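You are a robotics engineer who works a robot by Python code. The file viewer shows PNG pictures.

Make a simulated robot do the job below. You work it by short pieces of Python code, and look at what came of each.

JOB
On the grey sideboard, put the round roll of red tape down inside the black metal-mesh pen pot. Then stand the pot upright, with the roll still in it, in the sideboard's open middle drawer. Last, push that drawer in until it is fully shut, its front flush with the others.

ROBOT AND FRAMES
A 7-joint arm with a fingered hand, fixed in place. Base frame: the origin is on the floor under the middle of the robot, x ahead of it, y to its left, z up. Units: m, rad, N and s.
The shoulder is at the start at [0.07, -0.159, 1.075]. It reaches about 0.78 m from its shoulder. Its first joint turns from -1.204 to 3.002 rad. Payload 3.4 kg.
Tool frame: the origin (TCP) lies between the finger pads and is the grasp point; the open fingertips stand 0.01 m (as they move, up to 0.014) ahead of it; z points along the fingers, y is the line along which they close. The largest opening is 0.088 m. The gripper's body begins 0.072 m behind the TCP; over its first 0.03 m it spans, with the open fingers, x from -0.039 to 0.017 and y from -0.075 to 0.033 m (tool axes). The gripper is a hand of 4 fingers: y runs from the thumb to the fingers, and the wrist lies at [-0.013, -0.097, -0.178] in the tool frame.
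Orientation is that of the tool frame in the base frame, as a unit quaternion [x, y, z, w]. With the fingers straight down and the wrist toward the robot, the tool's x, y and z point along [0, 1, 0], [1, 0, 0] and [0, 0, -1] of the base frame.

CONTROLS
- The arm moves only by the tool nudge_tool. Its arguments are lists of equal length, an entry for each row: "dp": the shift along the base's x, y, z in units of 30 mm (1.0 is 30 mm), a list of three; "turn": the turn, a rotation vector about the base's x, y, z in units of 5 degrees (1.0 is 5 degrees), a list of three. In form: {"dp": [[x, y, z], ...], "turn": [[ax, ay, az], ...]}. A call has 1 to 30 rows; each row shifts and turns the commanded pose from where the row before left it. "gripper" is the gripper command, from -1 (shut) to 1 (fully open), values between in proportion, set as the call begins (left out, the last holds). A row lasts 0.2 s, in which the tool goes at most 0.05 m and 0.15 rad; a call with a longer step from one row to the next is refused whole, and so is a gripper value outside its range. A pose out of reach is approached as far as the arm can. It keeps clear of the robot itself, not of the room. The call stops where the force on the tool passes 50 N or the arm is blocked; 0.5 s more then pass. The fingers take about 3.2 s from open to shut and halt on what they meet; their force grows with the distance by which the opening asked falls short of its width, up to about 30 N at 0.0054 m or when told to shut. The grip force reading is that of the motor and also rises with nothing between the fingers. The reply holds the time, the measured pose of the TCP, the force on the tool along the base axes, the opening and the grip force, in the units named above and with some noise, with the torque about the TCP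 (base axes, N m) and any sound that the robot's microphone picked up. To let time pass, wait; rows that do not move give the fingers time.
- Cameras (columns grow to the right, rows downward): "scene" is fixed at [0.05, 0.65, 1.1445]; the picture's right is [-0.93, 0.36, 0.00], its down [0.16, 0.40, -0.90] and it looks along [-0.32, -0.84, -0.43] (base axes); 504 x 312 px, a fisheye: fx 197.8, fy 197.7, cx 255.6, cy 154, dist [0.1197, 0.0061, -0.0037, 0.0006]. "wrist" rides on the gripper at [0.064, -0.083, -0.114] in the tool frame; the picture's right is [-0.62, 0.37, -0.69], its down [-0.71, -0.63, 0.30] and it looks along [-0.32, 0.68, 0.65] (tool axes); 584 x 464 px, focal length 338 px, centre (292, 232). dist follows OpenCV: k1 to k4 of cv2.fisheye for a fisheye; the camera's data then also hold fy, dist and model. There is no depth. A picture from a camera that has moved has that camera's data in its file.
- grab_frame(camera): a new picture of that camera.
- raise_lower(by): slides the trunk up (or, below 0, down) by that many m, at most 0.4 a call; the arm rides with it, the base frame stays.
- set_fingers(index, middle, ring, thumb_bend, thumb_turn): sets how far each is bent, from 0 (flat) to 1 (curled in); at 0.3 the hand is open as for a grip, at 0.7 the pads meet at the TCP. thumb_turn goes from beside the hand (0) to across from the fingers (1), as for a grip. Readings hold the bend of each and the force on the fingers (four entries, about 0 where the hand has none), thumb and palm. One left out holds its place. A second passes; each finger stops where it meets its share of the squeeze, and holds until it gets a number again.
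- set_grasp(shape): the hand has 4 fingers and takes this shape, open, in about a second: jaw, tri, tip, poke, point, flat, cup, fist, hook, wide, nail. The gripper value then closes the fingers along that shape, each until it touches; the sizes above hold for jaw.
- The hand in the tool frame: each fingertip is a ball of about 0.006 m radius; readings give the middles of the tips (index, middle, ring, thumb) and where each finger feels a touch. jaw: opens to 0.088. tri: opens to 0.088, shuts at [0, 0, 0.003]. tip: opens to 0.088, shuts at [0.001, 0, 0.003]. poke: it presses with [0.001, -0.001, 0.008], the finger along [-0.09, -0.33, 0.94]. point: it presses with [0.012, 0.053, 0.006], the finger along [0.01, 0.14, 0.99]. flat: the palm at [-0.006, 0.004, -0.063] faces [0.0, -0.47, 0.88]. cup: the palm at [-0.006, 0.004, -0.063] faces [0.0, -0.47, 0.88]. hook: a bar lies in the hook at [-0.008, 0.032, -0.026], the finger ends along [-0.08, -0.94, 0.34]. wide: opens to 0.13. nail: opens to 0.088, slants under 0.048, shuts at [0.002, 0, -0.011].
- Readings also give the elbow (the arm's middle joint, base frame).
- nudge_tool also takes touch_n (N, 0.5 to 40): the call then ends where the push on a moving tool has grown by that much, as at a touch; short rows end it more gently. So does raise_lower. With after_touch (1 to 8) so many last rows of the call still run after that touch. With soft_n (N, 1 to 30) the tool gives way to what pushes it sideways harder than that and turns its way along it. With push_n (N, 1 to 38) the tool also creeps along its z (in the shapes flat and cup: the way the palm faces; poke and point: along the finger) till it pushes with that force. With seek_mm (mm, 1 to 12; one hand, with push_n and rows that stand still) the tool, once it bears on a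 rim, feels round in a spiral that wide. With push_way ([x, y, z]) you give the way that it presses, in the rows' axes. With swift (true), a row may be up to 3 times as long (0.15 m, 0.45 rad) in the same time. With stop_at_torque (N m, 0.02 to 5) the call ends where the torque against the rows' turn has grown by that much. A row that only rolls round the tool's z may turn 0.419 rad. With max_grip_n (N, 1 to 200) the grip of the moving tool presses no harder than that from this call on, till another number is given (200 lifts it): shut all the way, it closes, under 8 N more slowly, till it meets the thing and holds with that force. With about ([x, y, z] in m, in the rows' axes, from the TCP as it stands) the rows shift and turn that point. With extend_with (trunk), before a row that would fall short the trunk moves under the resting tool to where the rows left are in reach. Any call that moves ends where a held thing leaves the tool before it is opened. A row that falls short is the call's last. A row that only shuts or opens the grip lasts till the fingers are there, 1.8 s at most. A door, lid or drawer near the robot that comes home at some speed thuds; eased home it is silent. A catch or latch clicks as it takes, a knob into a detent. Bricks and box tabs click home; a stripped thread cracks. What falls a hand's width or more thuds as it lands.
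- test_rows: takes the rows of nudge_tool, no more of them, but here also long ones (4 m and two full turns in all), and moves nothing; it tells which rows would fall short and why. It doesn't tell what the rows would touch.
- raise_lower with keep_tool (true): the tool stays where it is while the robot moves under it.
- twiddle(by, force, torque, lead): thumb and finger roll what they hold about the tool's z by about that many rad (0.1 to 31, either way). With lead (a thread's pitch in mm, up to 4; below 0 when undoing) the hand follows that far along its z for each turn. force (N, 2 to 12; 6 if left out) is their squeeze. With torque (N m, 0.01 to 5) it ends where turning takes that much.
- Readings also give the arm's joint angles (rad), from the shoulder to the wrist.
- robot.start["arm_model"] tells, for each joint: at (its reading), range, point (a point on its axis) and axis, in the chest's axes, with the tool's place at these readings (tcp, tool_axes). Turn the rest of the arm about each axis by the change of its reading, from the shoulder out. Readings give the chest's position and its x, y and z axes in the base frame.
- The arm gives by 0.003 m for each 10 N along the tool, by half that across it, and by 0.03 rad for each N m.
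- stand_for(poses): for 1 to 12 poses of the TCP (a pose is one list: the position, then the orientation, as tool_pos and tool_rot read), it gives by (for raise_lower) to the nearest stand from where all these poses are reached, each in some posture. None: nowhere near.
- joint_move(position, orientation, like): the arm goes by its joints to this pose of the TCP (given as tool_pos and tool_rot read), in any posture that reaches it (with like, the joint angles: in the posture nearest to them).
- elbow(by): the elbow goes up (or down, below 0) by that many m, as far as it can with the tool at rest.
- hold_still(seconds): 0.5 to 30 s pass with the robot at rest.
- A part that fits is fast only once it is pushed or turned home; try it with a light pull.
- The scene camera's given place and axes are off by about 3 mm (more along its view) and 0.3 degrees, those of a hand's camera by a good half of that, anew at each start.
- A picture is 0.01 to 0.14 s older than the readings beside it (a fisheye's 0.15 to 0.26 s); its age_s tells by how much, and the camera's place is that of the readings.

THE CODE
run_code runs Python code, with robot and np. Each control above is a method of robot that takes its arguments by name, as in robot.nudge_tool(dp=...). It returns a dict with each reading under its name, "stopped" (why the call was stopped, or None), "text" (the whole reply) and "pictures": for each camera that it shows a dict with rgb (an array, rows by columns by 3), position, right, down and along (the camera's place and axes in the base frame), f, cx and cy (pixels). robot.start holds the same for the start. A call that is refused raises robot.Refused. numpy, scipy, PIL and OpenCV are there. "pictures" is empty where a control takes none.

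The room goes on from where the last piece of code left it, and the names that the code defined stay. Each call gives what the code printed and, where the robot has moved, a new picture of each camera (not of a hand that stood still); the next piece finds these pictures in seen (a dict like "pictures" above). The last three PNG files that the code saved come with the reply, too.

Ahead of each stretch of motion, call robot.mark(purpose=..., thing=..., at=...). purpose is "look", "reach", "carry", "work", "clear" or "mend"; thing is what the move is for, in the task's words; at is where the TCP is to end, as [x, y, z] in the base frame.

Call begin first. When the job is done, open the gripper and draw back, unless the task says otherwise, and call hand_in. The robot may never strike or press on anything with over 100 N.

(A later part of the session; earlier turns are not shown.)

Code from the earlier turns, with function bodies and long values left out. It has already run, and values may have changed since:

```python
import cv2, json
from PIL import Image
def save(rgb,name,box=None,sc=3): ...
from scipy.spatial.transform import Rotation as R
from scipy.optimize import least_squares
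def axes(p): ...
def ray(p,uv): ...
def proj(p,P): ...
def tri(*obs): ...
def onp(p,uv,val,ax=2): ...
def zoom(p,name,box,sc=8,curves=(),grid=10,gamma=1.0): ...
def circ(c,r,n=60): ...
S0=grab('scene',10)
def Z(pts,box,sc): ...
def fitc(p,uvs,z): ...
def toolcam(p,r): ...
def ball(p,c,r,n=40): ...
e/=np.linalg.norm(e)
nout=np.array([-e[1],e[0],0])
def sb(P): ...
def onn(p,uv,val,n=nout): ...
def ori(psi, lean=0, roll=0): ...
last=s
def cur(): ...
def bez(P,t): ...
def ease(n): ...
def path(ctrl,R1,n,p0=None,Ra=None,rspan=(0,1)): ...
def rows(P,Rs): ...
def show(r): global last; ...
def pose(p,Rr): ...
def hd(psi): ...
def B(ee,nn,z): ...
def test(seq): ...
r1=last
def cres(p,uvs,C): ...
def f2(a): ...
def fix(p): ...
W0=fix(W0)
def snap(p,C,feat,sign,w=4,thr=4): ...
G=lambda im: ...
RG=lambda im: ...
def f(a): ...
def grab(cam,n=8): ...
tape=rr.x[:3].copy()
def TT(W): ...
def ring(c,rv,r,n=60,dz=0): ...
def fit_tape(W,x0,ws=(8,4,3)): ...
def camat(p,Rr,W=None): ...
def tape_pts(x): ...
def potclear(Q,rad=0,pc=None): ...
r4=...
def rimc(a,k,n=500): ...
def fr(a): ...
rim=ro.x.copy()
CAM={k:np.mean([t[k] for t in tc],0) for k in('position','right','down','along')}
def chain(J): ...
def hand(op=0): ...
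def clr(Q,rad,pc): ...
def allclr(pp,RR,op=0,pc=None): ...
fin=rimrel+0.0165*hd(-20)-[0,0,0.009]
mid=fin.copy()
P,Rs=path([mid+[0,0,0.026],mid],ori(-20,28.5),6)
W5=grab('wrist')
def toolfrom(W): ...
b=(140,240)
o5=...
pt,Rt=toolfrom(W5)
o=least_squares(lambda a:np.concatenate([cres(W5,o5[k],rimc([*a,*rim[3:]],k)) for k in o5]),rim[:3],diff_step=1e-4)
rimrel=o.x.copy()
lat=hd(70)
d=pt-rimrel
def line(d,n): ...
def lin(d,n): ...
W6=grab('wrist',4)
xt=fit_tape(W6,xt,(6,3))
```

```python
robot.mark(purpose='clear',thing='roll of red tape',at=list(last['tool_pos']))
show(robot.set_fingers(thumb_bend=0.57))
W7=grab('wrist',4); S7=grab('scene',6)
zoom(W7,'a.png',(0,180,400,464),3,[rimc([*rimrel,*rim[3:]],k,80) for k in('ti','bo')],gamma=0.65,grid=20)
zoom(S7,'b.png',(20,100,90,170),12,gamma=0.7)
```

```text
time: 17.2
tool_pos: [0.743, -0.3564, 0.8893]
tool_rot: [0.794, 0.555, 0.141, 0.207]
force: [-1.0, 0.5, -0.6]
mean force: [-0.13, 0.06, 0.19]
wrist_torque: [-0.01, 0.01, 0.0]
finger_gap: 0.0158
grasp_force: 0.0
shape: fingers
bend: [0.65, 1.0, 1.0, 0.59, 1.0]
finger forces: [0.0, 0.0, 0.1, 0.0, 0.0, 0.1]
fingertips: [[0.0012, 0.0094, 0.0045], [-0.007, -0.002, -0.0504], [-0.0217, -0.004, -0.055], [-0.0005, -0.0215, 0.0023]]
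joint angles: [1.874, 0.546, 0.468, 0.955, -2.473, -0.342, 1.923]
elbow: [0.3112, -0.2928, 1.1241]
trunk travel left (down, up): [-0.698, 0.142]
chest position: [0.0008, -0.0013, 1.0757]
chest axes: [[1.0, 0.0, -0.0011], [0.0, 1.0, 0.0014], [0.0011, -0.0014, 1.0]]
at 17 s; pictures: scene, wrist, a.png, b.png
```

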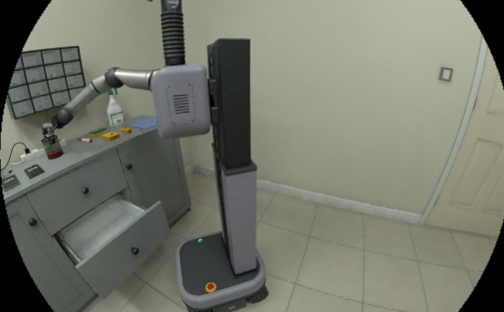

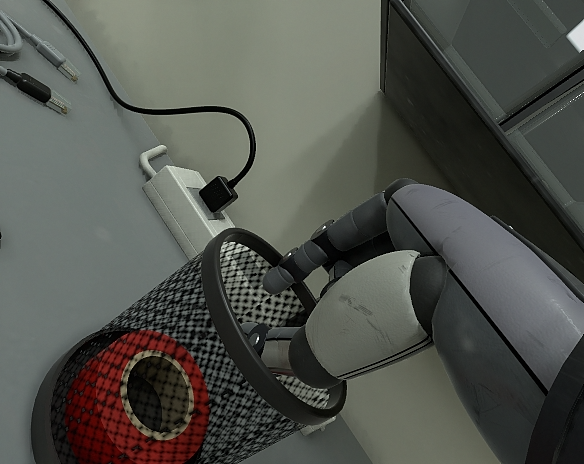

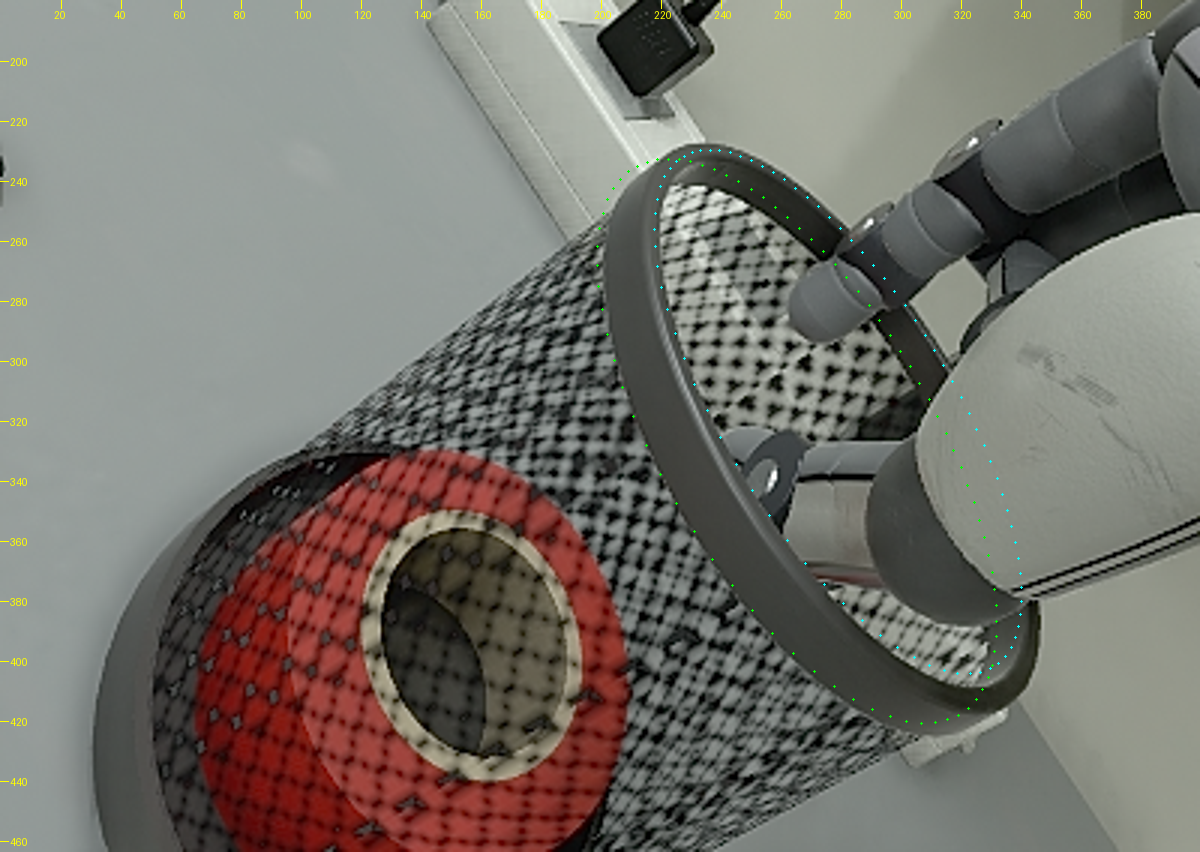

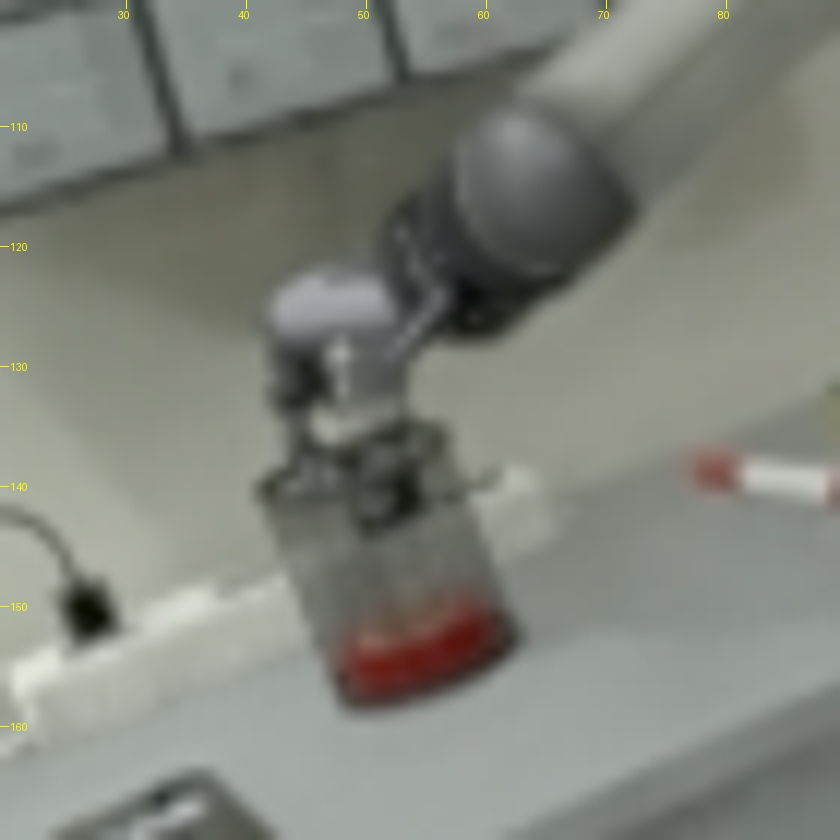

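```python
b=(0,180)
o7=dict(ti=Z([(661,225),(672,320),(705,400),(750,478),(810,565),(880,635),(940,678),(975,687)],b,3),
 bo=Z([(604,260),(615,370),(660,490),(720,590),(790,675),(870,725),(930,734)],b,3),
 to=Z([(705,143),(770,168),(835,222),(940,355),(1040,625),(1030,680)],b,3),
 bi=Z([(690,183),(760,207),(810,252),(915,395)],b,3))
def fit_rim(W,ob,x0):
    o=least_squares(lambda a:np.concatenate([cres(W,ob[k],rimc([*a,*rim[3:]],k)) for k in ob]),x0,diff_step=1e-4); print(o.x.round(4),np.abs(o.fun).max().round(1)); return o.x
rimrel=fit_rim(W7,o7,rimrel)
pt,Rt=toolfrom(W7)
Rg=ori(-20,6)
gp=rimrel+0.003*hd(70)-[0,0,0.010]     # pot centre at tool x=-0.003
up=gp+[0,0,0.034]
P,Rs=path([pt+[0,0,0.028],up],Rg,8,pt,Rt,rspan=(0.2,1))
print([ {k:round(float(v)*1e3) for k,v in allclr(P[i],Rs[i],0.011).items() if k!='tape'} for i in range(len(P))])
P2=np.r_[P,[gp]]; Rs2=R.concatenate([Rs,Rg])
t=robot.test_rows(**rows(P2,Rs2))['text']; print(t)
if t.startswith('every'):
    robot.mark(purpose='clear',thing='roll of red tape',at=up.tolist())
    show(robot.nudge_tool(**rows(P,Rs)))
    robot.mark(purpose='reach',thing='black metal-mesh pen pot',at=gp.tolist())
    show(robot.set_grasp(shape='wide'))
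    W8=grab('wrist',4)
    zoom(W8,'a.png',(0,140,440,464),3,[rimc([*rimrel,*rim[3:]],k,80) for k in('ti','bo')],gamma=0.65,grid=20)
```

```text
[ 0.7264 -0.3499  0.8978] 3.6
[{'thumb': 4, 'index': 1, 'rest': 16}, {'thumb': 5, 'index': 1, 'rest': 17}, {'thumb': 8, 'index': 1, 'rest': 21}, {'thumb': 13, 'index': 4, 'rest': 28}, {'thumb': 18, 'index': 10, 'rest': 35}, {'thumb': 21, 'index': 17, 'rest': 42}, {'thumb': 21, 'index': 22, 'rest': 46}, {'thumb': 19, 'index': 26, 'rest': 47}, {'thumb': 19, 'index': 27, 'rest': 48}]
every row is in reach
fingertips at the last pose, as now bent (base frame): [[0.737, -0.35, 0.884], [0.718, -0.352, 0.937], [0.711, -0.364, 0.942], [0.707, -0.341, 0.883]]
time: 19.3
tool_pos: [0.7266, -0.3469, 0.9217]
tool_rot: [0.821, 0.569, 0.03, 0.038]
force: [0.0, 0.0, -0.3]
wrist_torque: [0.02, -0.02, 0.02]
finger_gap: 0.0166
grasp_force: 0.1
shape: fingers
bend: [0.65, 1.0, 1.0, 0.6, 1.0]
finger forces: [0.0, 0.1, 0.0, 0.0, 0.0, 0.0]
fingertips: [[0.0012, 0.0094, 0.0045], [-0.007, -0.002, -0.0504], [-0.0217, -0.004, -0.055], [-0.0014, -0.0225, 0.0028]]
joint angles: [1.803, 0.456, 0.688, 0.503, -1.033, -0.707, 0.377]
elbow: [0.3253, -0.2665, 1.1135]
joints allow a turn about the tool's z of: [0.349, -0.175]
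trunk travel left (down, up): [-0.698, 0.142]
chest position: [0.001, -0.0012, 1.076]
chest axes: [[1.0, 0.0, -0.0012], [0.0, 1.0, 0.0013], [0.0012, -0.0013, 1.0]]
time: 20.2
tool_pos: [0.7267, -0.3469, 0.9216]
tool_rot: [0.821, 0.569, 0.03, 0.038]
force: [0.0, -0.4, 0.2]
wrist_torque: [0.04, 0.01, 0.01]
finger_gap: 0.1255
grasp_force: 0.0
shape: wide
bend: [0.18, 0.21, 0.18, 0.0, 1.0]
finger forces: [0.1, 0.0, 0.0, 0.0, 0.1, 0.0]
fingertips: [[0.0024, 0.0654, -0.0085], [-0.0089, 0.0639, -0.008], [-0.0227, 0.0654, -0.0108], [-0.0011, -0.0694, -0.0099]]
joint angles: [1.803, 0.456, 0.688, 0.503, -1.033, -0.705, 0.379]
elbow: [0.3253, -0.2665, 1.1135]
trunk travel left (down, up): [-0.698, 0.142]
chest position: [0.0009, -0.0013, 1.076]
chest axes: [[1.0, 0.0, -0.0011], [0.0, 1.0, 0.0014], [0.0011, -0.0014, 1.0]]
at 20 s; pictures: scene, wrist, a.png
```

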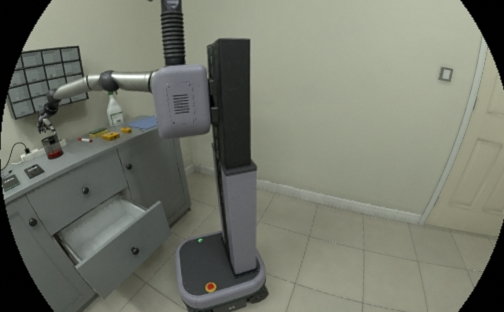

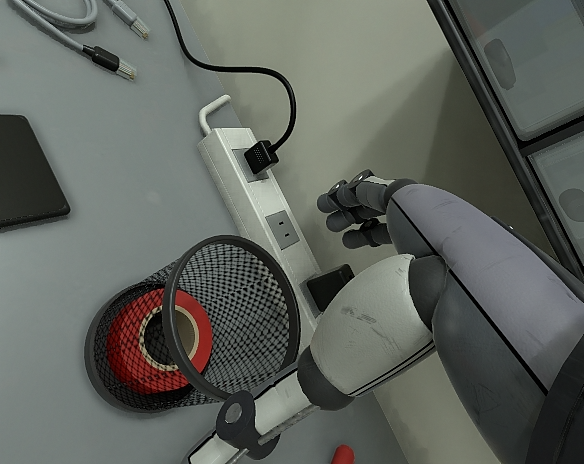

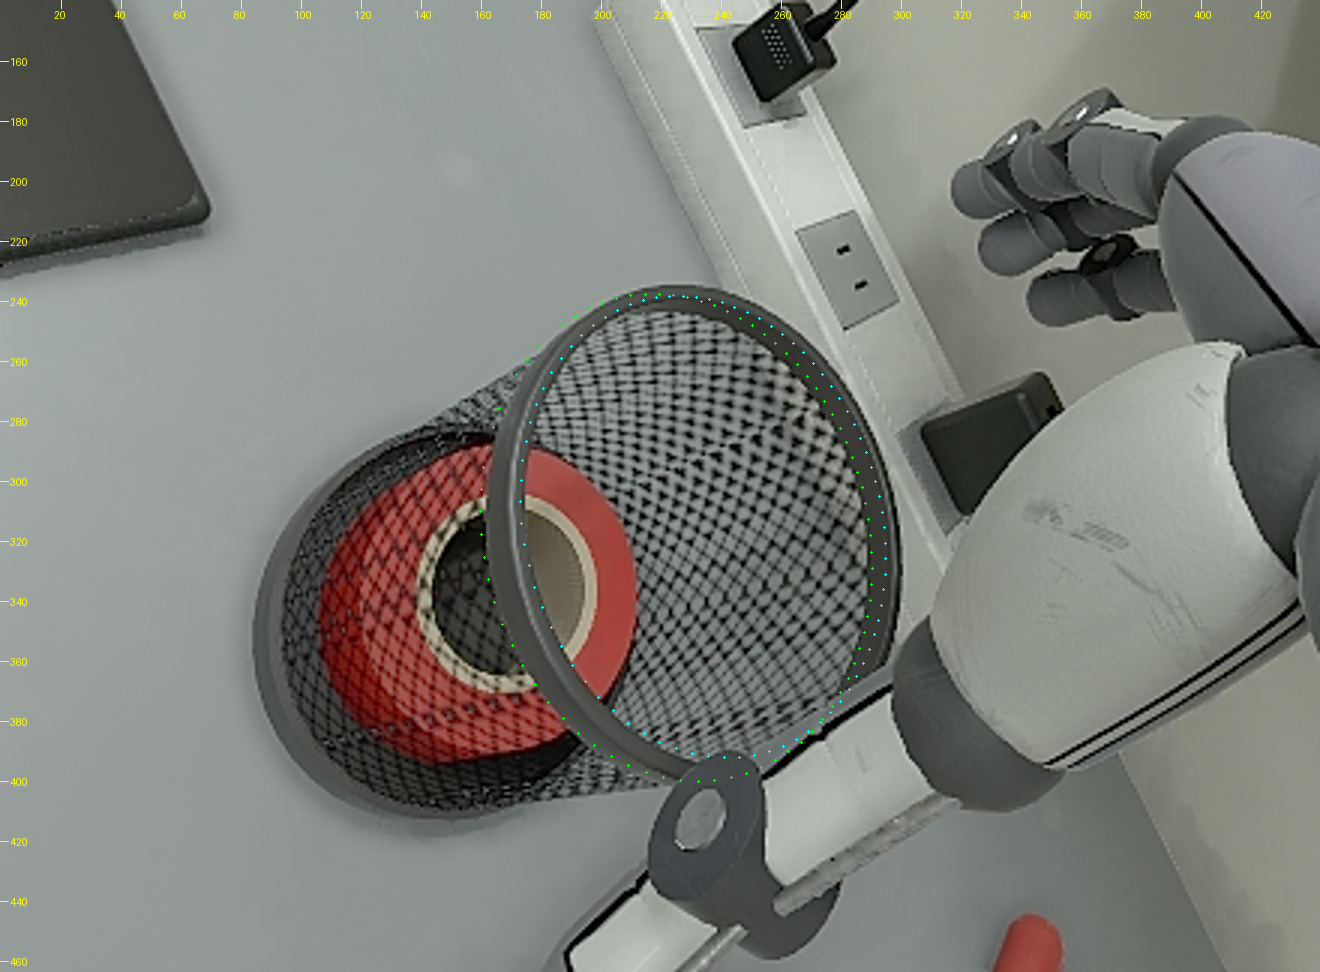

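```python
show(robot.nudge_tool(**line([0,-0.0005,-0.034],5),gripper=0.56))
W9=grab('wrist',4); T9=TT(W9)
zoom(W9,'a.png',(80,160,420,464),3.6,[rimc([*rimrel,*rim[3:]],k,80) for k in('ti','bo')],gamma=0.65,grid=20)
p,Rr=cur(); F=p+Rr.apply(last['fingertips']); print(np.c_[np.linalg.norm(F[:,:2]-rimrel[:2],axis=1),F[:,2]-rimrel[2]].round(4))
```

```text
time: 21.9
tool_pos: [0.7266, -0.3474, 0.887]
tool_rot: [0.821, 0.569, 0.03, 0.039]
force: [0.9, -0.1, -0.7]
wrist_torque: [-0.01, -0.04, -0.01]
finger_gap: 0.1003
grasp_force: 0.1
shape: wide
bend: [0.26, 0.26, 0.25, 0.06, 0.98]
finger forces: [0.1, 0.1, 0.1, 0.0, 0.1, 0.0]
fingertips: [[0.0054, 0.0562, -0.0014], [-0.0088, 0.0572, 0.0002], [-0.0223, 0.0572, -0.0025], [0.0004, -0.0572, -0.002]]
joint angles: [1.752, 0.457, 0.665, 0.52, -1.033, -0.637, 0.41]
elbow: [0.3277, -0.2659, 1.0991]
joints allow a turn about the tool's z of: [0.349, -0.175]
trunk travel left (down, up): [-0.698, 0.142]
chest position: [0.0009, -0.0013, 1.076]
chest axes: [[1.0, 0.0, -0.0011], [0.0, 1.0, 0.0014], [0.0011, -0.0014, 1.0]]
[[ 0.0556 -0.0039]
 [ 0.0566 -0.0054]
 [ 0.0594 -0.0028]
 [ 0.0579 -0.0144]]
at 22 s; pictures: scene, wrist, a.png
```

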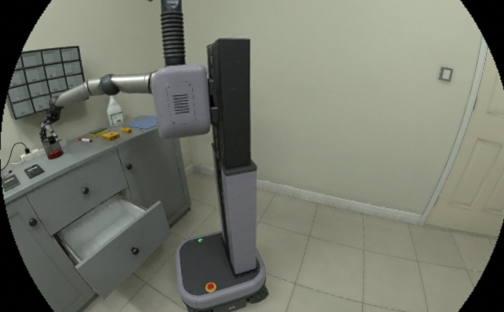

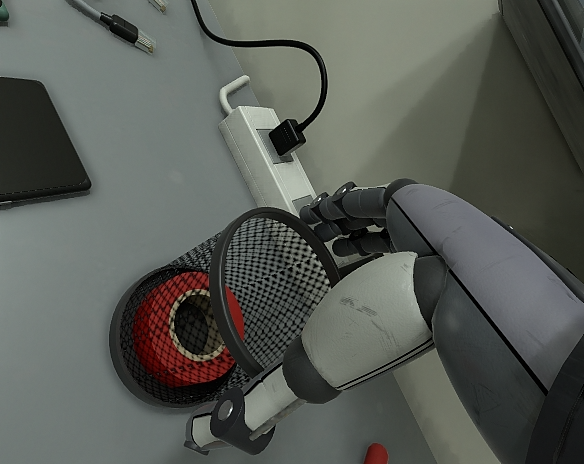

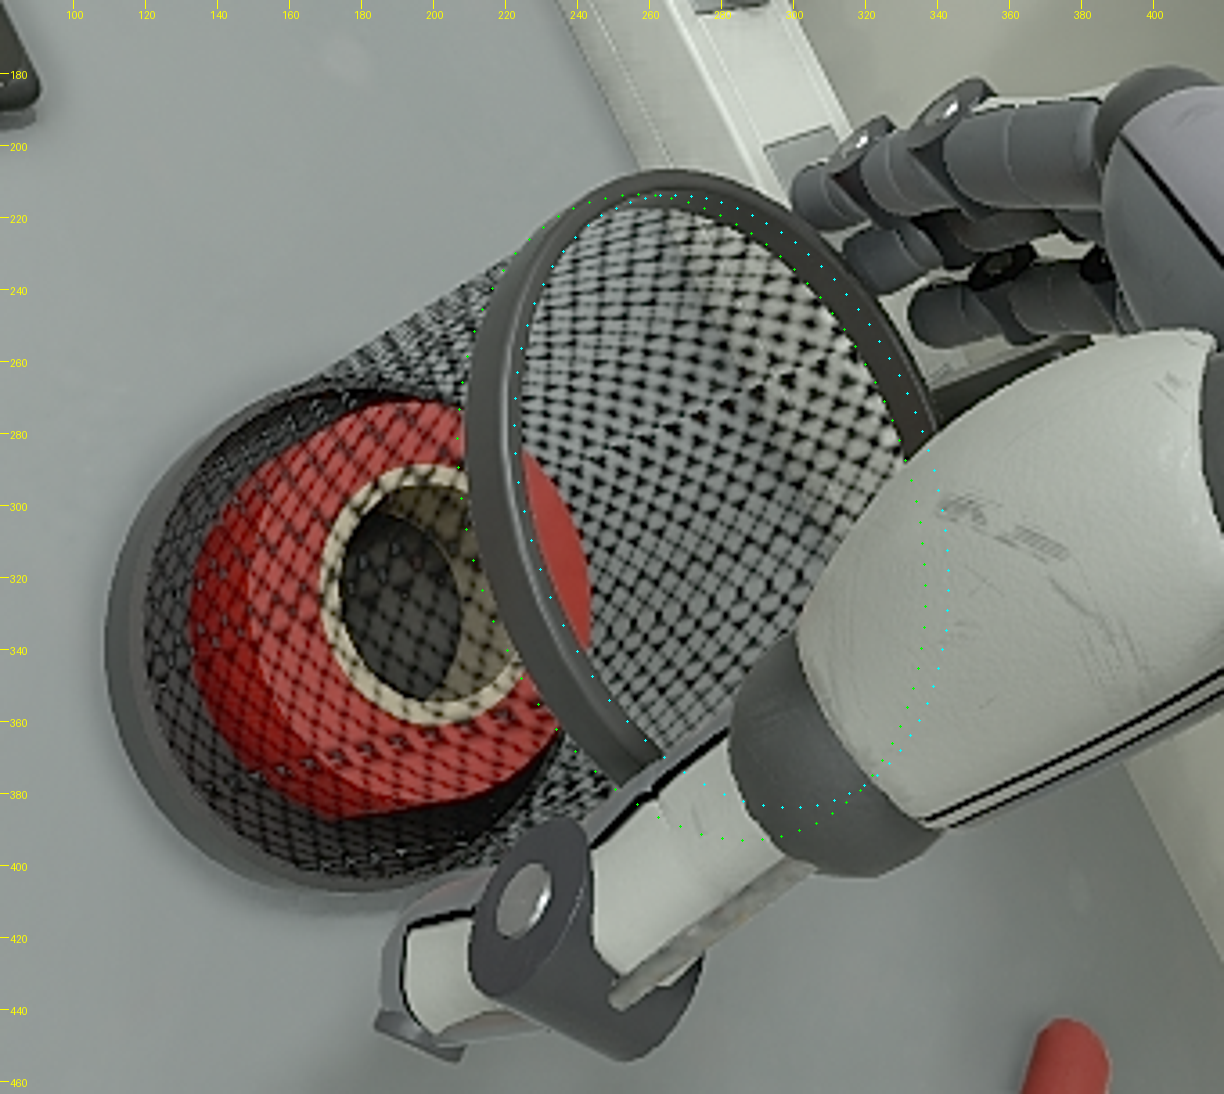

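```python
show(robot.nudge_tool(dp=[[0,0,0]],turn=[[0,0,0]],gripper=-1,max_grip_n=12))
W10=grab('wrist',4)
zoom(W10,'a.png',(80,160,420,464),3.6,[rimc([*rimrel,*rim[3:]],k,80) for k in('ti','bo')],gamma=0.65,grid=20)
p,Rr=cur(); F=p+Rr.apply(last['fingertips']); print(np.c_[np.linalg.norm(F[:,:2]-rimrel[:2],axis=1),F[:,2]-rimrel[2]].round(4))
```

```text
time: 23.6
tool_pos: [0.7284, -0.3476, 0.8889]
tool_rot: [0.821, 0.569, 0.032, 0.041]
force: [0.5, -0.2, 2.2]
mean force: [-0.02, 0.13, 0.46]
wrist_torque: [-0.04, -0.14, 0.03]
finger_gap: 0.0795
grasp_force: 12.7
shape: wide
bend: [0.33, 0.35, 0.38, 0.34, 0.98]
finger forces: [8.2, 3.9, 2.2, 0.0, 12.4, 0.1]
fingertips: [[0.0053, 0.0459, 0.0032], [-0.0103, 0.0438, 0.0041], [-0.023, 0.0413, 0.0], [0.0003, -0.0437, 0.0031]]
touch: [[0.0053, 0.0407, -0.0053], [-0.0091, 0.0412, 0.0026], [-0.0218, 0.037, 0.0002], [-0.0008, -0.036, -0.013]]
joint angles: [1.754, 0.459, 0.663, 0.52, -1.033, -0.634, 0.41]
elbow: [0.3269, -0.269, 1.1007]
joints allow a turn about the tool's z of: [0.349, -0.175]
trunk travel left (down, up): [-0.698, 0.142]
chest position: [0.0007, -0.001, 1.076]
chest axes: [[1.0, 0.0001, -0.0009], [-0.0001, 1.0, 0.0011], [0.0009, -0.0011, 1.0]]
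[[ 0.0477 -0.0073]
 [ 0.0457 -0.0085]
 [ 0.0467 -0.0048]
 [ 0.0422 -0.0165]]
at 24 s; pictures: scene, wrist, a.png
```

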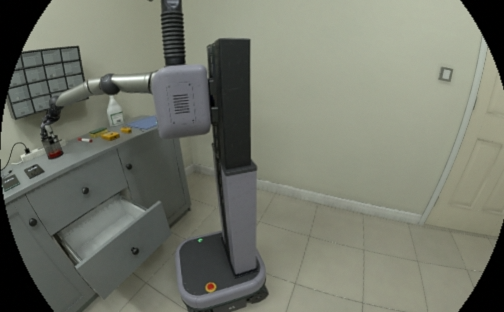

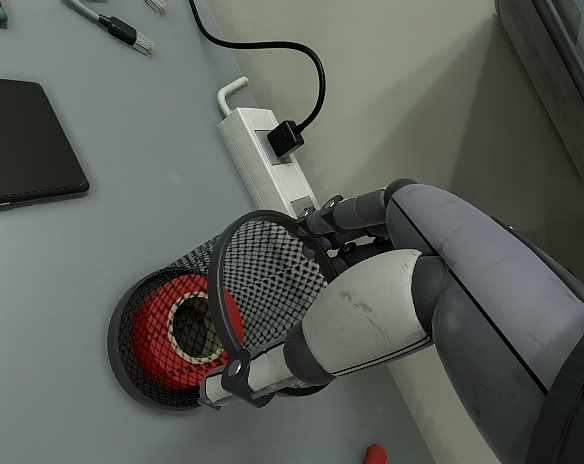

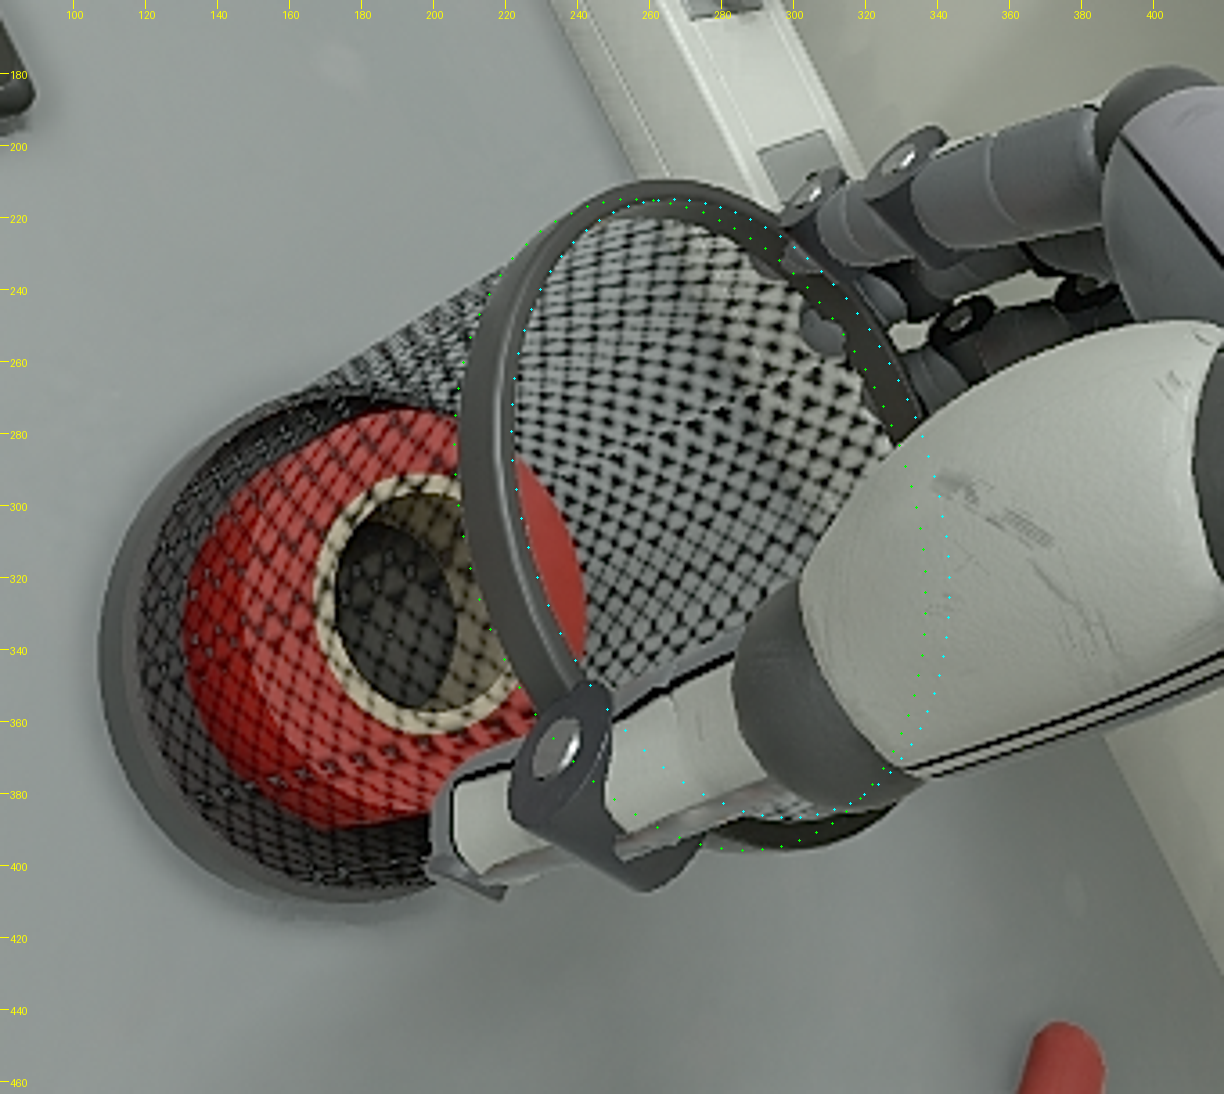

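```python
# correct the scene camera's axes with points now known from the wrist camera
known=[(tape,(54,159.8)),(np.array([0.7275,-0.3495,0.8955]),(48.7,138)),(np.array([0.7275,-0.3495,0.803]),(55,154.3))]
known.append((np.array(r1['tool_pos'])+R.from_quat(r1['tool_rot']).apply(r1['fingertips'][0]),(41.3,151.0)))
known.append((np.array(r4['tool_pos'])+R.from_quat(r4['tool_rot']).apply([0.0003,-0.025,-0.004]),(44.9,128.0)))
print([ (proj(S0,X)[0]-uv).round(2) for X,uv in known])
off=np.mean([proj(S0,X)[0]-uv for X,uv in known],0)
def sfix(S): q=dict(S); q['cx']=255.6-off[0]; q['cy']=154-off[1]; return q
SC=sfix(S0)
for n,a,b_ in [('door knob',(32.5,221.7),(213,298.5)),('top knob',(85,190),(232.5,458)),('front TL inner',(74.3,266),(32.5,347)),('front TL outer',(76.5,268.5),(19,349.5)),('top drawer BL',(52,235),(195,321))]:
    X,er=tri((SC,a),(W0,b_)); print(n,sb(X),er)
print([sb(onp(SC,uv,0.543)) for uv in [(158,200),(160.5,201.3)]],sb(onn(SC,(103,299),-0.287)),sb(onn(SC,(135,250.7),-0.264)))
print([sb(onp(W0,(183,390),z)) for z in (0.33,0.35,0.37)],[sb(onp(SC,(100,232),z)) for z in (0.33,0.35,0.37)])
print('usb',sb(onp(W0,(134,396),0.35)),sb(onp(W0,(130,425),0.35)))
for ps in (10,25,40):
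    print(ps); test([(B(0.24,-0.6,0.93),ori(0,6)),(B(0.24,-0.425,0.88),ori(ps,6)),(B(0.24,-0.425,0.69),ori(ps,6)),(B(0.24,-0.425,0.86),ori(ps,6)),(B(0.256,-0.24,0.84),ori(-45,35)),(B(0.256,-0.25,0.74),ori(-45,40)),(B(0.256,-0.42,0.74),ori(-45,40)),(B(0.256,-0.58,0.74),ori(-45,40))])
print(robot.stand_for(poses=[pose(B(0.24,-0.425,0.43),ori(25,6)),pose(B(0.256,-0.25,0.49),ori(-45,40)),pose(B(0.256,-0.58,0.49),ori(-45,40))])['text'])
```

```text
[array([1.88, 1.45]), array([1.71, 0.98]), array([1.87, 1.86]), array([1.55, 0.96]), array([1.92, 1.1 ])]
door knob [ 0.5081 -0.5387  0.6578] [0.0005, 0.0005]
top knob [ 0.2516 -0.5388  0.6591] [0.0019, 0.0019]
front TL inner [ 0.4777 -0.2984  0.5397] [0.0016, 0.0016]
front TL outer [ 0.4774 -0.2831  0.5369] [0.0017, 0.0017]
top drawer BL [ 0.4758 -0.5662  0.5381] [0.0041, 0.0041]
[array([ 0.027 , -0.2966,  0.543 ]), array([ 0.0281, -0.2773,  0.543 ])] [ 0.479  -0.287   0.3075] [ 0.2501 -0.264   0.4193]
[array([ 0.3296, -0.6328,  0.33  ]), array([ 0.3323, -0.6226,  0.35  ]), array([ 0.3349, -0.6125,  0.37  ])] [array([ 0.2529, -0.6432,  0.33  ]), array([ 0.2589, -0.617 ,  0.35  ]), array([ 0.2649, -0.5908,  0.37  ])]
usb [ 0.3494 -0.5083  0.35  ] [ 0.2949 -0.4968  0.35  ]
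10
would fall short: row 6 (row 6: joint 2, 6 at its end (1 is at the shoulder); short by 0.045 m and 0.052 rad; another posture of the arm reaches the last pose; with extend_with the robot looks for a place from which the rows are in reach)
fingertips at the last pose, as now bent (base frame): [[0.62, -0.252, 0.766], [0.608, -0.261, 0.764], [0.596, -0.267, 0.765], [0.568, -0.207, 0.709]]
25
would fall short: row 6 (row 6: joint 2, 6 at its end (1 is at the shoulder); short by 0.045 m and 0.052 rad; another posture of the arm reaches the last pose; with extend_with the robot looks for a place from which the rows are in reach)
fingertips at the last pose, as now bent (base frame): [[0.62, -0.252, 0.766], [0.608, -0.261, 0.764], [0.596, -0.267, 0.765], [0.568, -0.207, 0.709]]
40
would fall short: row 6 (row 6: joint 2, 6 at its end (1 is at the shoulder); short by 0.044 m and 0.052 rad; another posture of the arm reaches the last pose; with extend_with the robot looks for a place from which the rows are in reach)
fingertips at the last pose, as now bent (base frame): [[0.62, -0.252, 0.766], [0.608, -0.261, 0.764], [0.596, -0.267, 0.765], [0.568, -0.207, 0.709]]
by: -0.3
at 24 s; pictures: scene, wrist
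```

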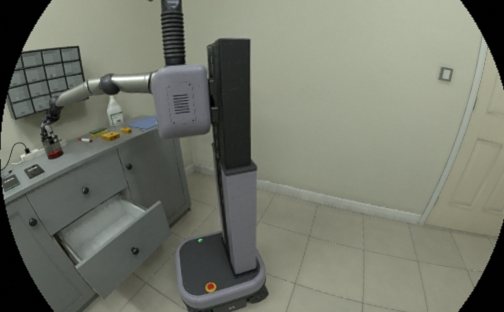

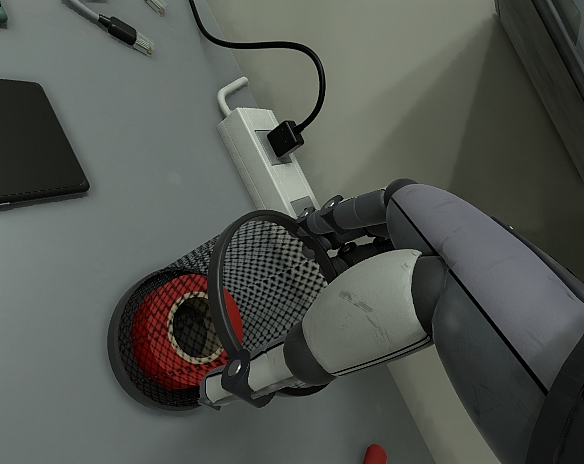

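```python
place=B(0.22,-0.44,0.435)
robot.mark(purpose='carry',thing='black metal-mesh pen pot',at=place.tolist())
p,Rr=cur()
P,Rs=path([p+[0,0,0.025],p+0.012*nout+[0,0,0.032]],Rr,6)
show(robot.nudge_tool(**rows(P,Rs)))
W11=grab('wrist',4); S11=grab('scene',6)
q=dict(W11); q['rgb']=0.5*(W10['rgb']+W11['rgb'])
zoom(q,'a.png',(80,160,420,464),3,gamma=0.65,grid=20)
zoom(S11,'b.png',(20,90,90,170),10,gamma=0.7)
```

```text
time: 25.2
tool_pos: [0.7188, -0.3396, 0.9189]
tool_rot: [0.821, 0.569, 0.03, 0.039]
force: [-0.1, -1.0, -0.5]
wrist_torque: [0.03, 0.03, 0.05]
finger_gap: 0.0792
grasp_force: 12.3
shape: wide
bend: [0.34, 0.35, 0.39, 0.34, 0.98]
finger forces: [7.7, 3.8, 2.5, 0.1, 13.0, 0.0]
fingertips: [[0.005, 0.0446, 0.0034], [-0.0103, 0.0438, 0.0041], [-0.023, 0.0413, 0.0], [-0.0005, -0.0444, 0.0029]]
touch: [[0.0051, 0.0394, -0.0035], [-0.0093, 0.0405, 0.0022], [-0.0214, 0.0369, -0.0004], [-0.0002, -0.0364, -0.0143]]
joint angles: [1.895, 0.49, 0.593, 0.684, -1.075, -0.646, 0.504]
elbow: [0.3207, -0.2745, 1.1341]
joints allow a turn about the tool's z of: [0.524, -0.349]
trunk travel left (down, up): [-0.698, 0.142]
chest position: [0.001, -0.0014, 1.0759]
chest axes: [[1.0, 0.0, -0.0013], [0.0, 1.0, 0.0015], [0.0013, -0.0015, 1.0]]
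at 25 s; pictures: scene, wrist, a.png, b.png
```

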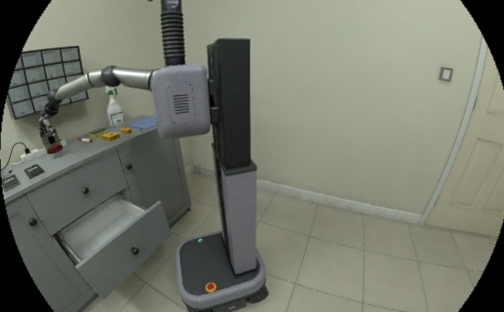

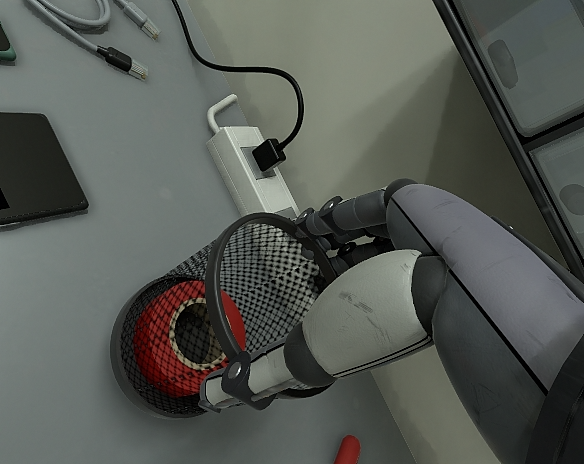

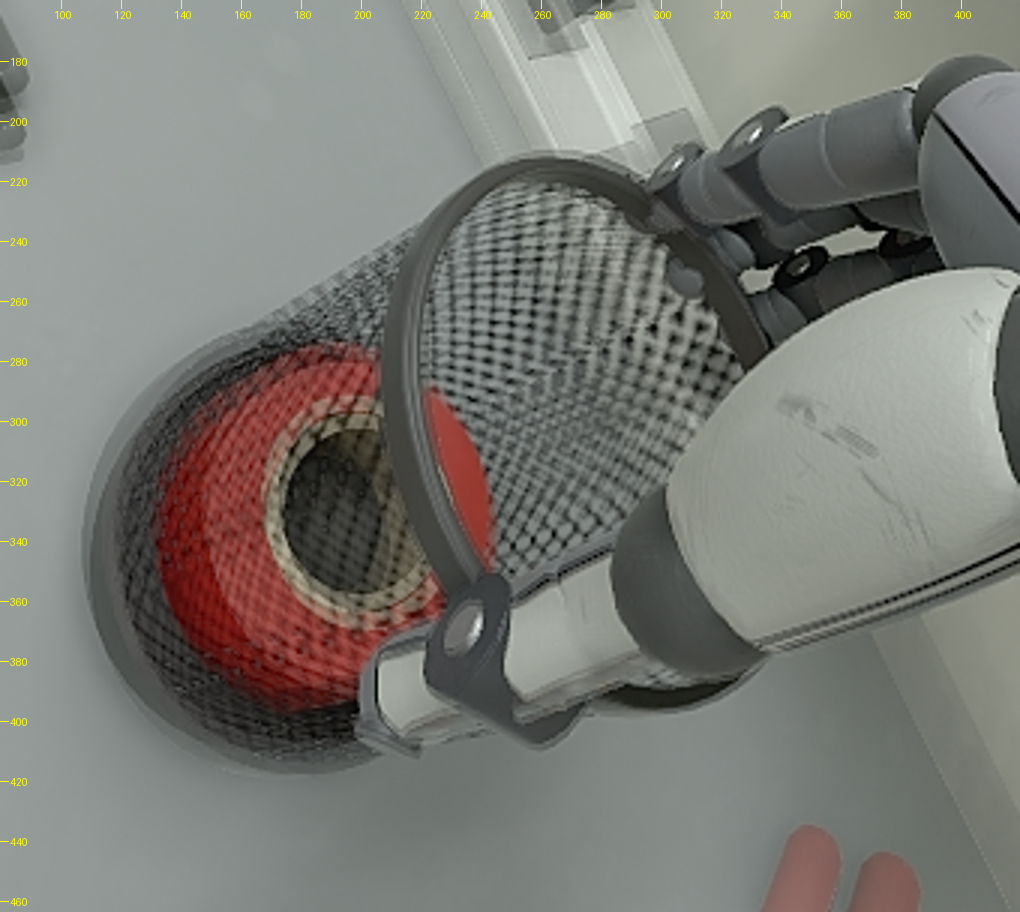

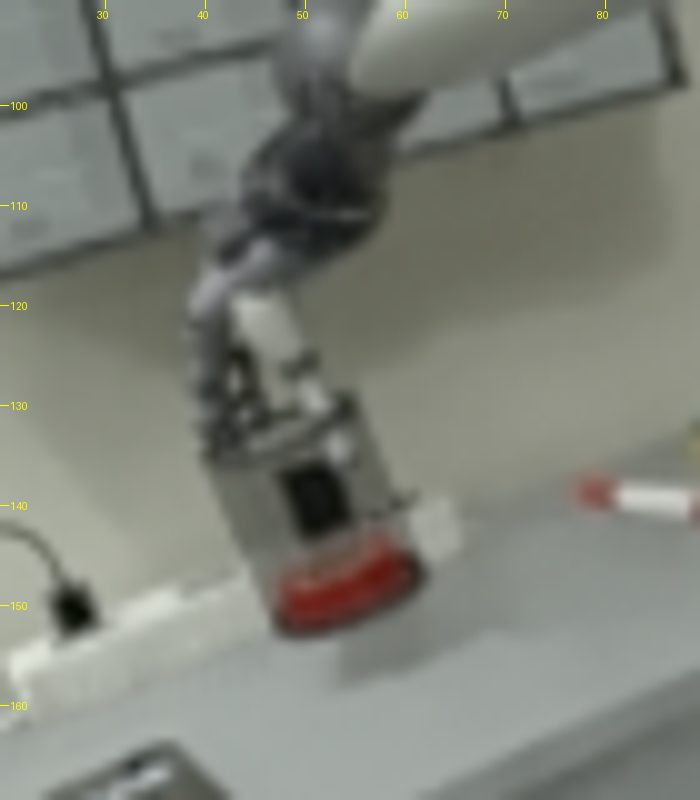

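```python
p,Rr=cur(); print(sb(p))
Rp=ori(22,6)
P,Rs=path([B(0.245,-0.6,0.925),B(0.22,-0.44,0.94),B(0.22,-0.44,0.94),B(0.22,-0.44,0.84)],Rp,20,rspan=(0.05,0.9))
print([sb(x)[1:].round(3).tolist() for x in P])
t=robot.test_rows(**rows(P,Rs))['text']; print(t)
ok=all(x[2]>0.912 for x in P if x@nout<-0.49)
if t.startswith('every') and ok:
    show(robot.nudge_tool(**rows(P,Rs)))
    W12=grab('wrist',6); S12=grab('scene',6)
    print('elbow',sb(last['elbow']))
    zoom(W12,'a.png',(0,0,584,464),2.2,[circ([*place[:2],0.345],0.04)],gamma=0.75,grid=20)
```

```text
[ 0.2674 -0.7487  0.9189]
[[-0.749, 0.919], [-0.746, 0.919], [-0.74, 0.919], [-0.728, 0.92], [-0.713, 0.92], [-0.694, 0.922], [-0.672, 0.923], [-0.646, 0.924], [-0.619, 0.926], [-0.591, 0.927], [-0.562, 0.929], [-0.532, 0.93], [-0.504, 0.929], [-0.477, 0.925], [-0.454, 0.915], [-0.444, 0.895], [-0.441, 0.876], [-0.44, 0.861], [-0.44, 0.849], [-0.44, 0.842], [-0.44, 0.84]]
every row is in reach
fingertips at the last pose, as now bent (base frame): [[0.506, -0.133, 0.841], [0.511, -0.147, 0.841], [0.513, -0.161, 0.845], [0.426, -0.171, 0.833]]
time: 29.6
tool_pos: [0.4655, -0.1552, 0.8407]
tool_rot: [0.559, 0.827, 0.044, 0.028]
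force: [1.3, -0.2, -0.9]
wrist_torque: [0.04, 0.0, 0.02]
finger_gap: 0.0784
grasp_force: 12.1
shape: wide
bend: [0.34, 0.36, 0.39, 0.34, 0.98]
finger forces: [7.0, 3.9, 2.6, 0.1, 12.2, 0.1]
fingertips: [[0.005, 0.0446, 0.0034], [-0.0093, 0.0441, 0.0034], [-0.023, 0.0413, 0.0], [-0.0005, -0.0444, 0.0029]]
touch: [[0.0043, 0.0401, -0.005], [-0.008, 0.0401, 0.0028], [-0.0226, 0.0364, 0.0002], [0.0002, -0.0356, -0.0148]]
joint angles: [2.384, 0.981, 0.363, 2.224, -2.457, -0.468, 1.349]
elbow: [0.2019, -0.3857, 1.1805]
joints allow a turn about the tool's z of: [2.269, -2.967]
trunk travel left (down, up): [-0.698, 0.142]
chest position: [0.0009, -0.0014, 1.0764]
chest axes: [[1.0, 0.0, -0.0007], [0.0, 1.0, 0.0014], [0.0007, -0.0014, 1.0]]
elbow [-0.1304 -0.4154  1.1805]
at 30 s; pictures: scene, wrist, a.png
```

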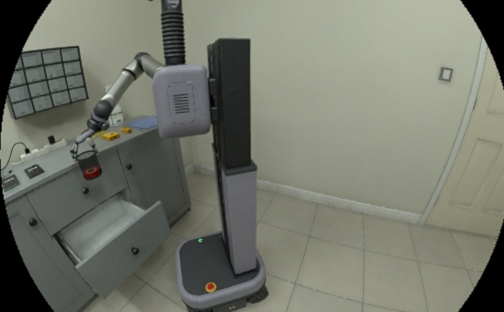

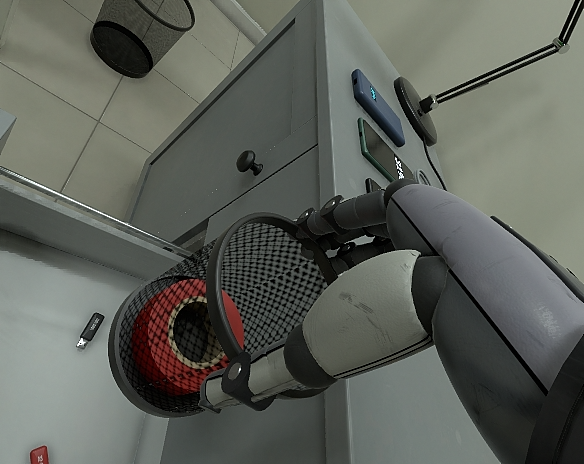

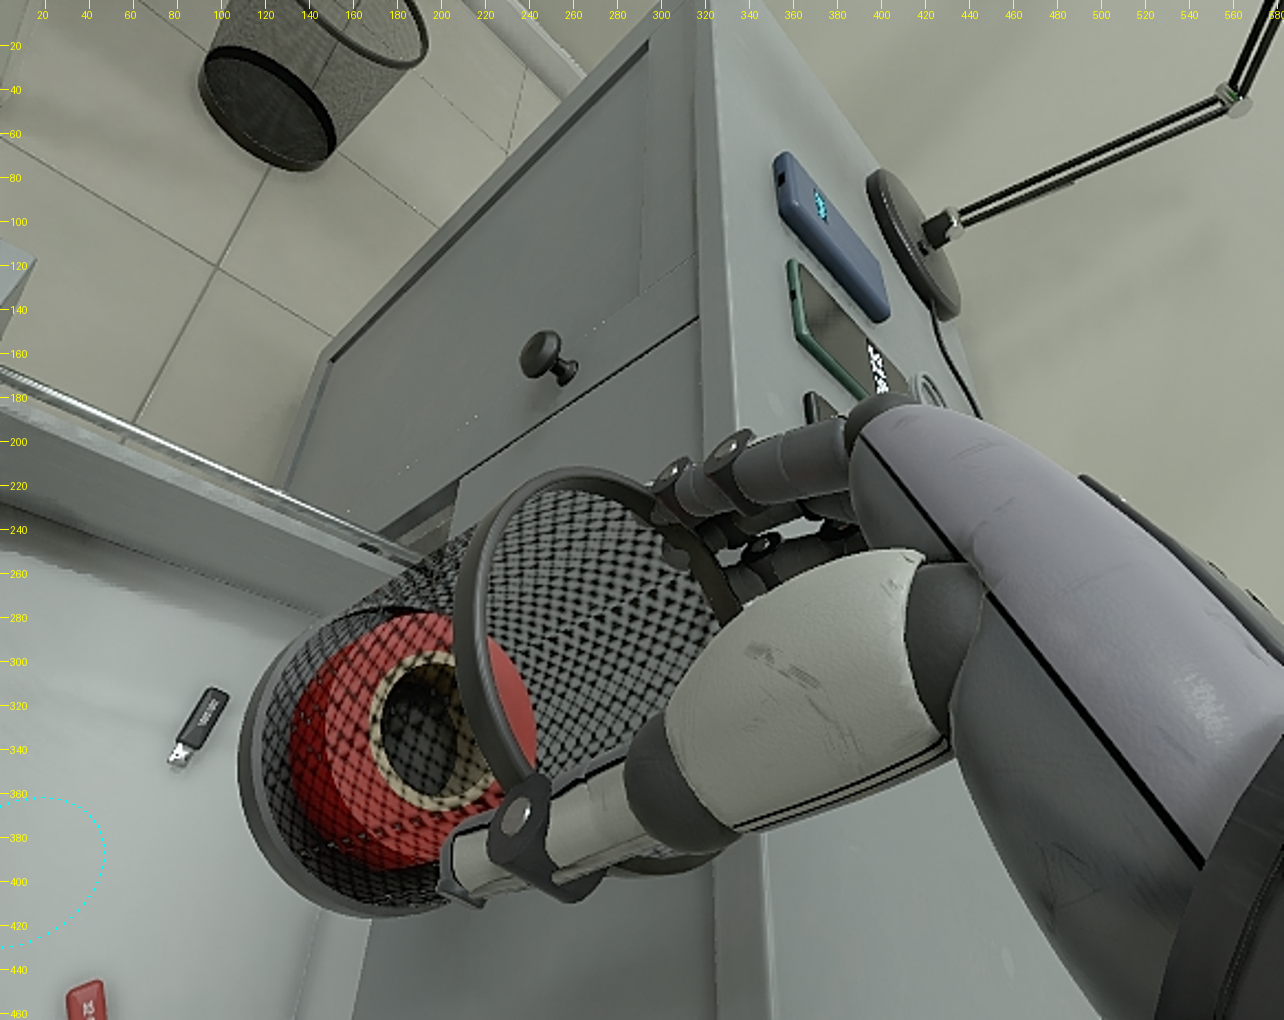

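```python
X,er=tri((W0,(130.5,422)),(W12,(81.7,342.3))); print('usb plug',sb(X),er)
X,er=tri((W0,(134,396)),(W12,(98.5,313.5))); print('usb end',sb(X),er)
X,er=tri((W0,(32.5,347)),(W12,(16,116.5))); print('front TL inner',sb(X),er)
X,er=tri((W0,(195,321)),(W12,(208,217))); print('top drawer BL',sb(X),er)
X,er=tri((W0,(213,298.5)),(W12,(245,160))); print('door knob',sb(X),er)
def ortho(W,z,er=(0.0,0.5),nr=(-0.65,-0.27),res=0.001):
    E,N=np.meshgrid(np.arange(er[1],er[0],-res),np.arange(nr[0],nr[1],res))
    Q=E.reshape(-1,1)*e+N.reshape(-1,1)*nout+[0,0,z]; uv=proj(W,Q).astype(np.float32)
    return cv2.remap(np.asarray(W['rgb'],np.float32),uv[:,0].reshape(E.shape),uv[:,1].reshape(E.shape),cv2.INTER_LINEAR)
ims=[]
for W in (W0,W12,SC):
    im=np.ascontiguousarray(ortho(W,0.345).astype(np.uint8))
    for ee in (0.1,0.2,0.3,0.4): cv2.line(im,(int((0.5-ee)*1000),0),(int((0.5-ee)*1000),400),(255,255,0),1); cv2.putText(im,str(ee),(int((0.5-ee)*1000),12),0,0.4,(255,255,0))
    for nn in (-0.6,-0.5,-0.4,-0.3): cv2.line(im,(0,int((nn+.65)*1000)),(500,int((nn+.65)*1000)),(255,255,0),1); cv2.putText(im,str(nn),(0,int((nn+.65)*1000)),0,0.4,(255,255,0))
    cv2.circle(im,(280,210),40,(0,255,255)); ims.append(im)
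Image.fromarray(np.hstack(ims)).save('a.png')
zoom(W12,'b.png',(95,200,355,430),5,gamma=0.6,grid=20)
```

```text
usb plug [ 0.3001 -0.4986  0.3487] [0.0, 0.0]
usb end [ 0.349  -0.5085  0.3474] [0.0007, 0.0007]
front TL inner [ 0.4762 -0.2982  0.5402] [0.0, 0.0]
top drawer BL [ 0.4796 -0.5631  0.541 ] [0.0018, 0.0018]
door knob [ 0.5075 -0.537   0.6585] [0.001, 0.001]
at 30 s; pictures: a.png, b.png
```

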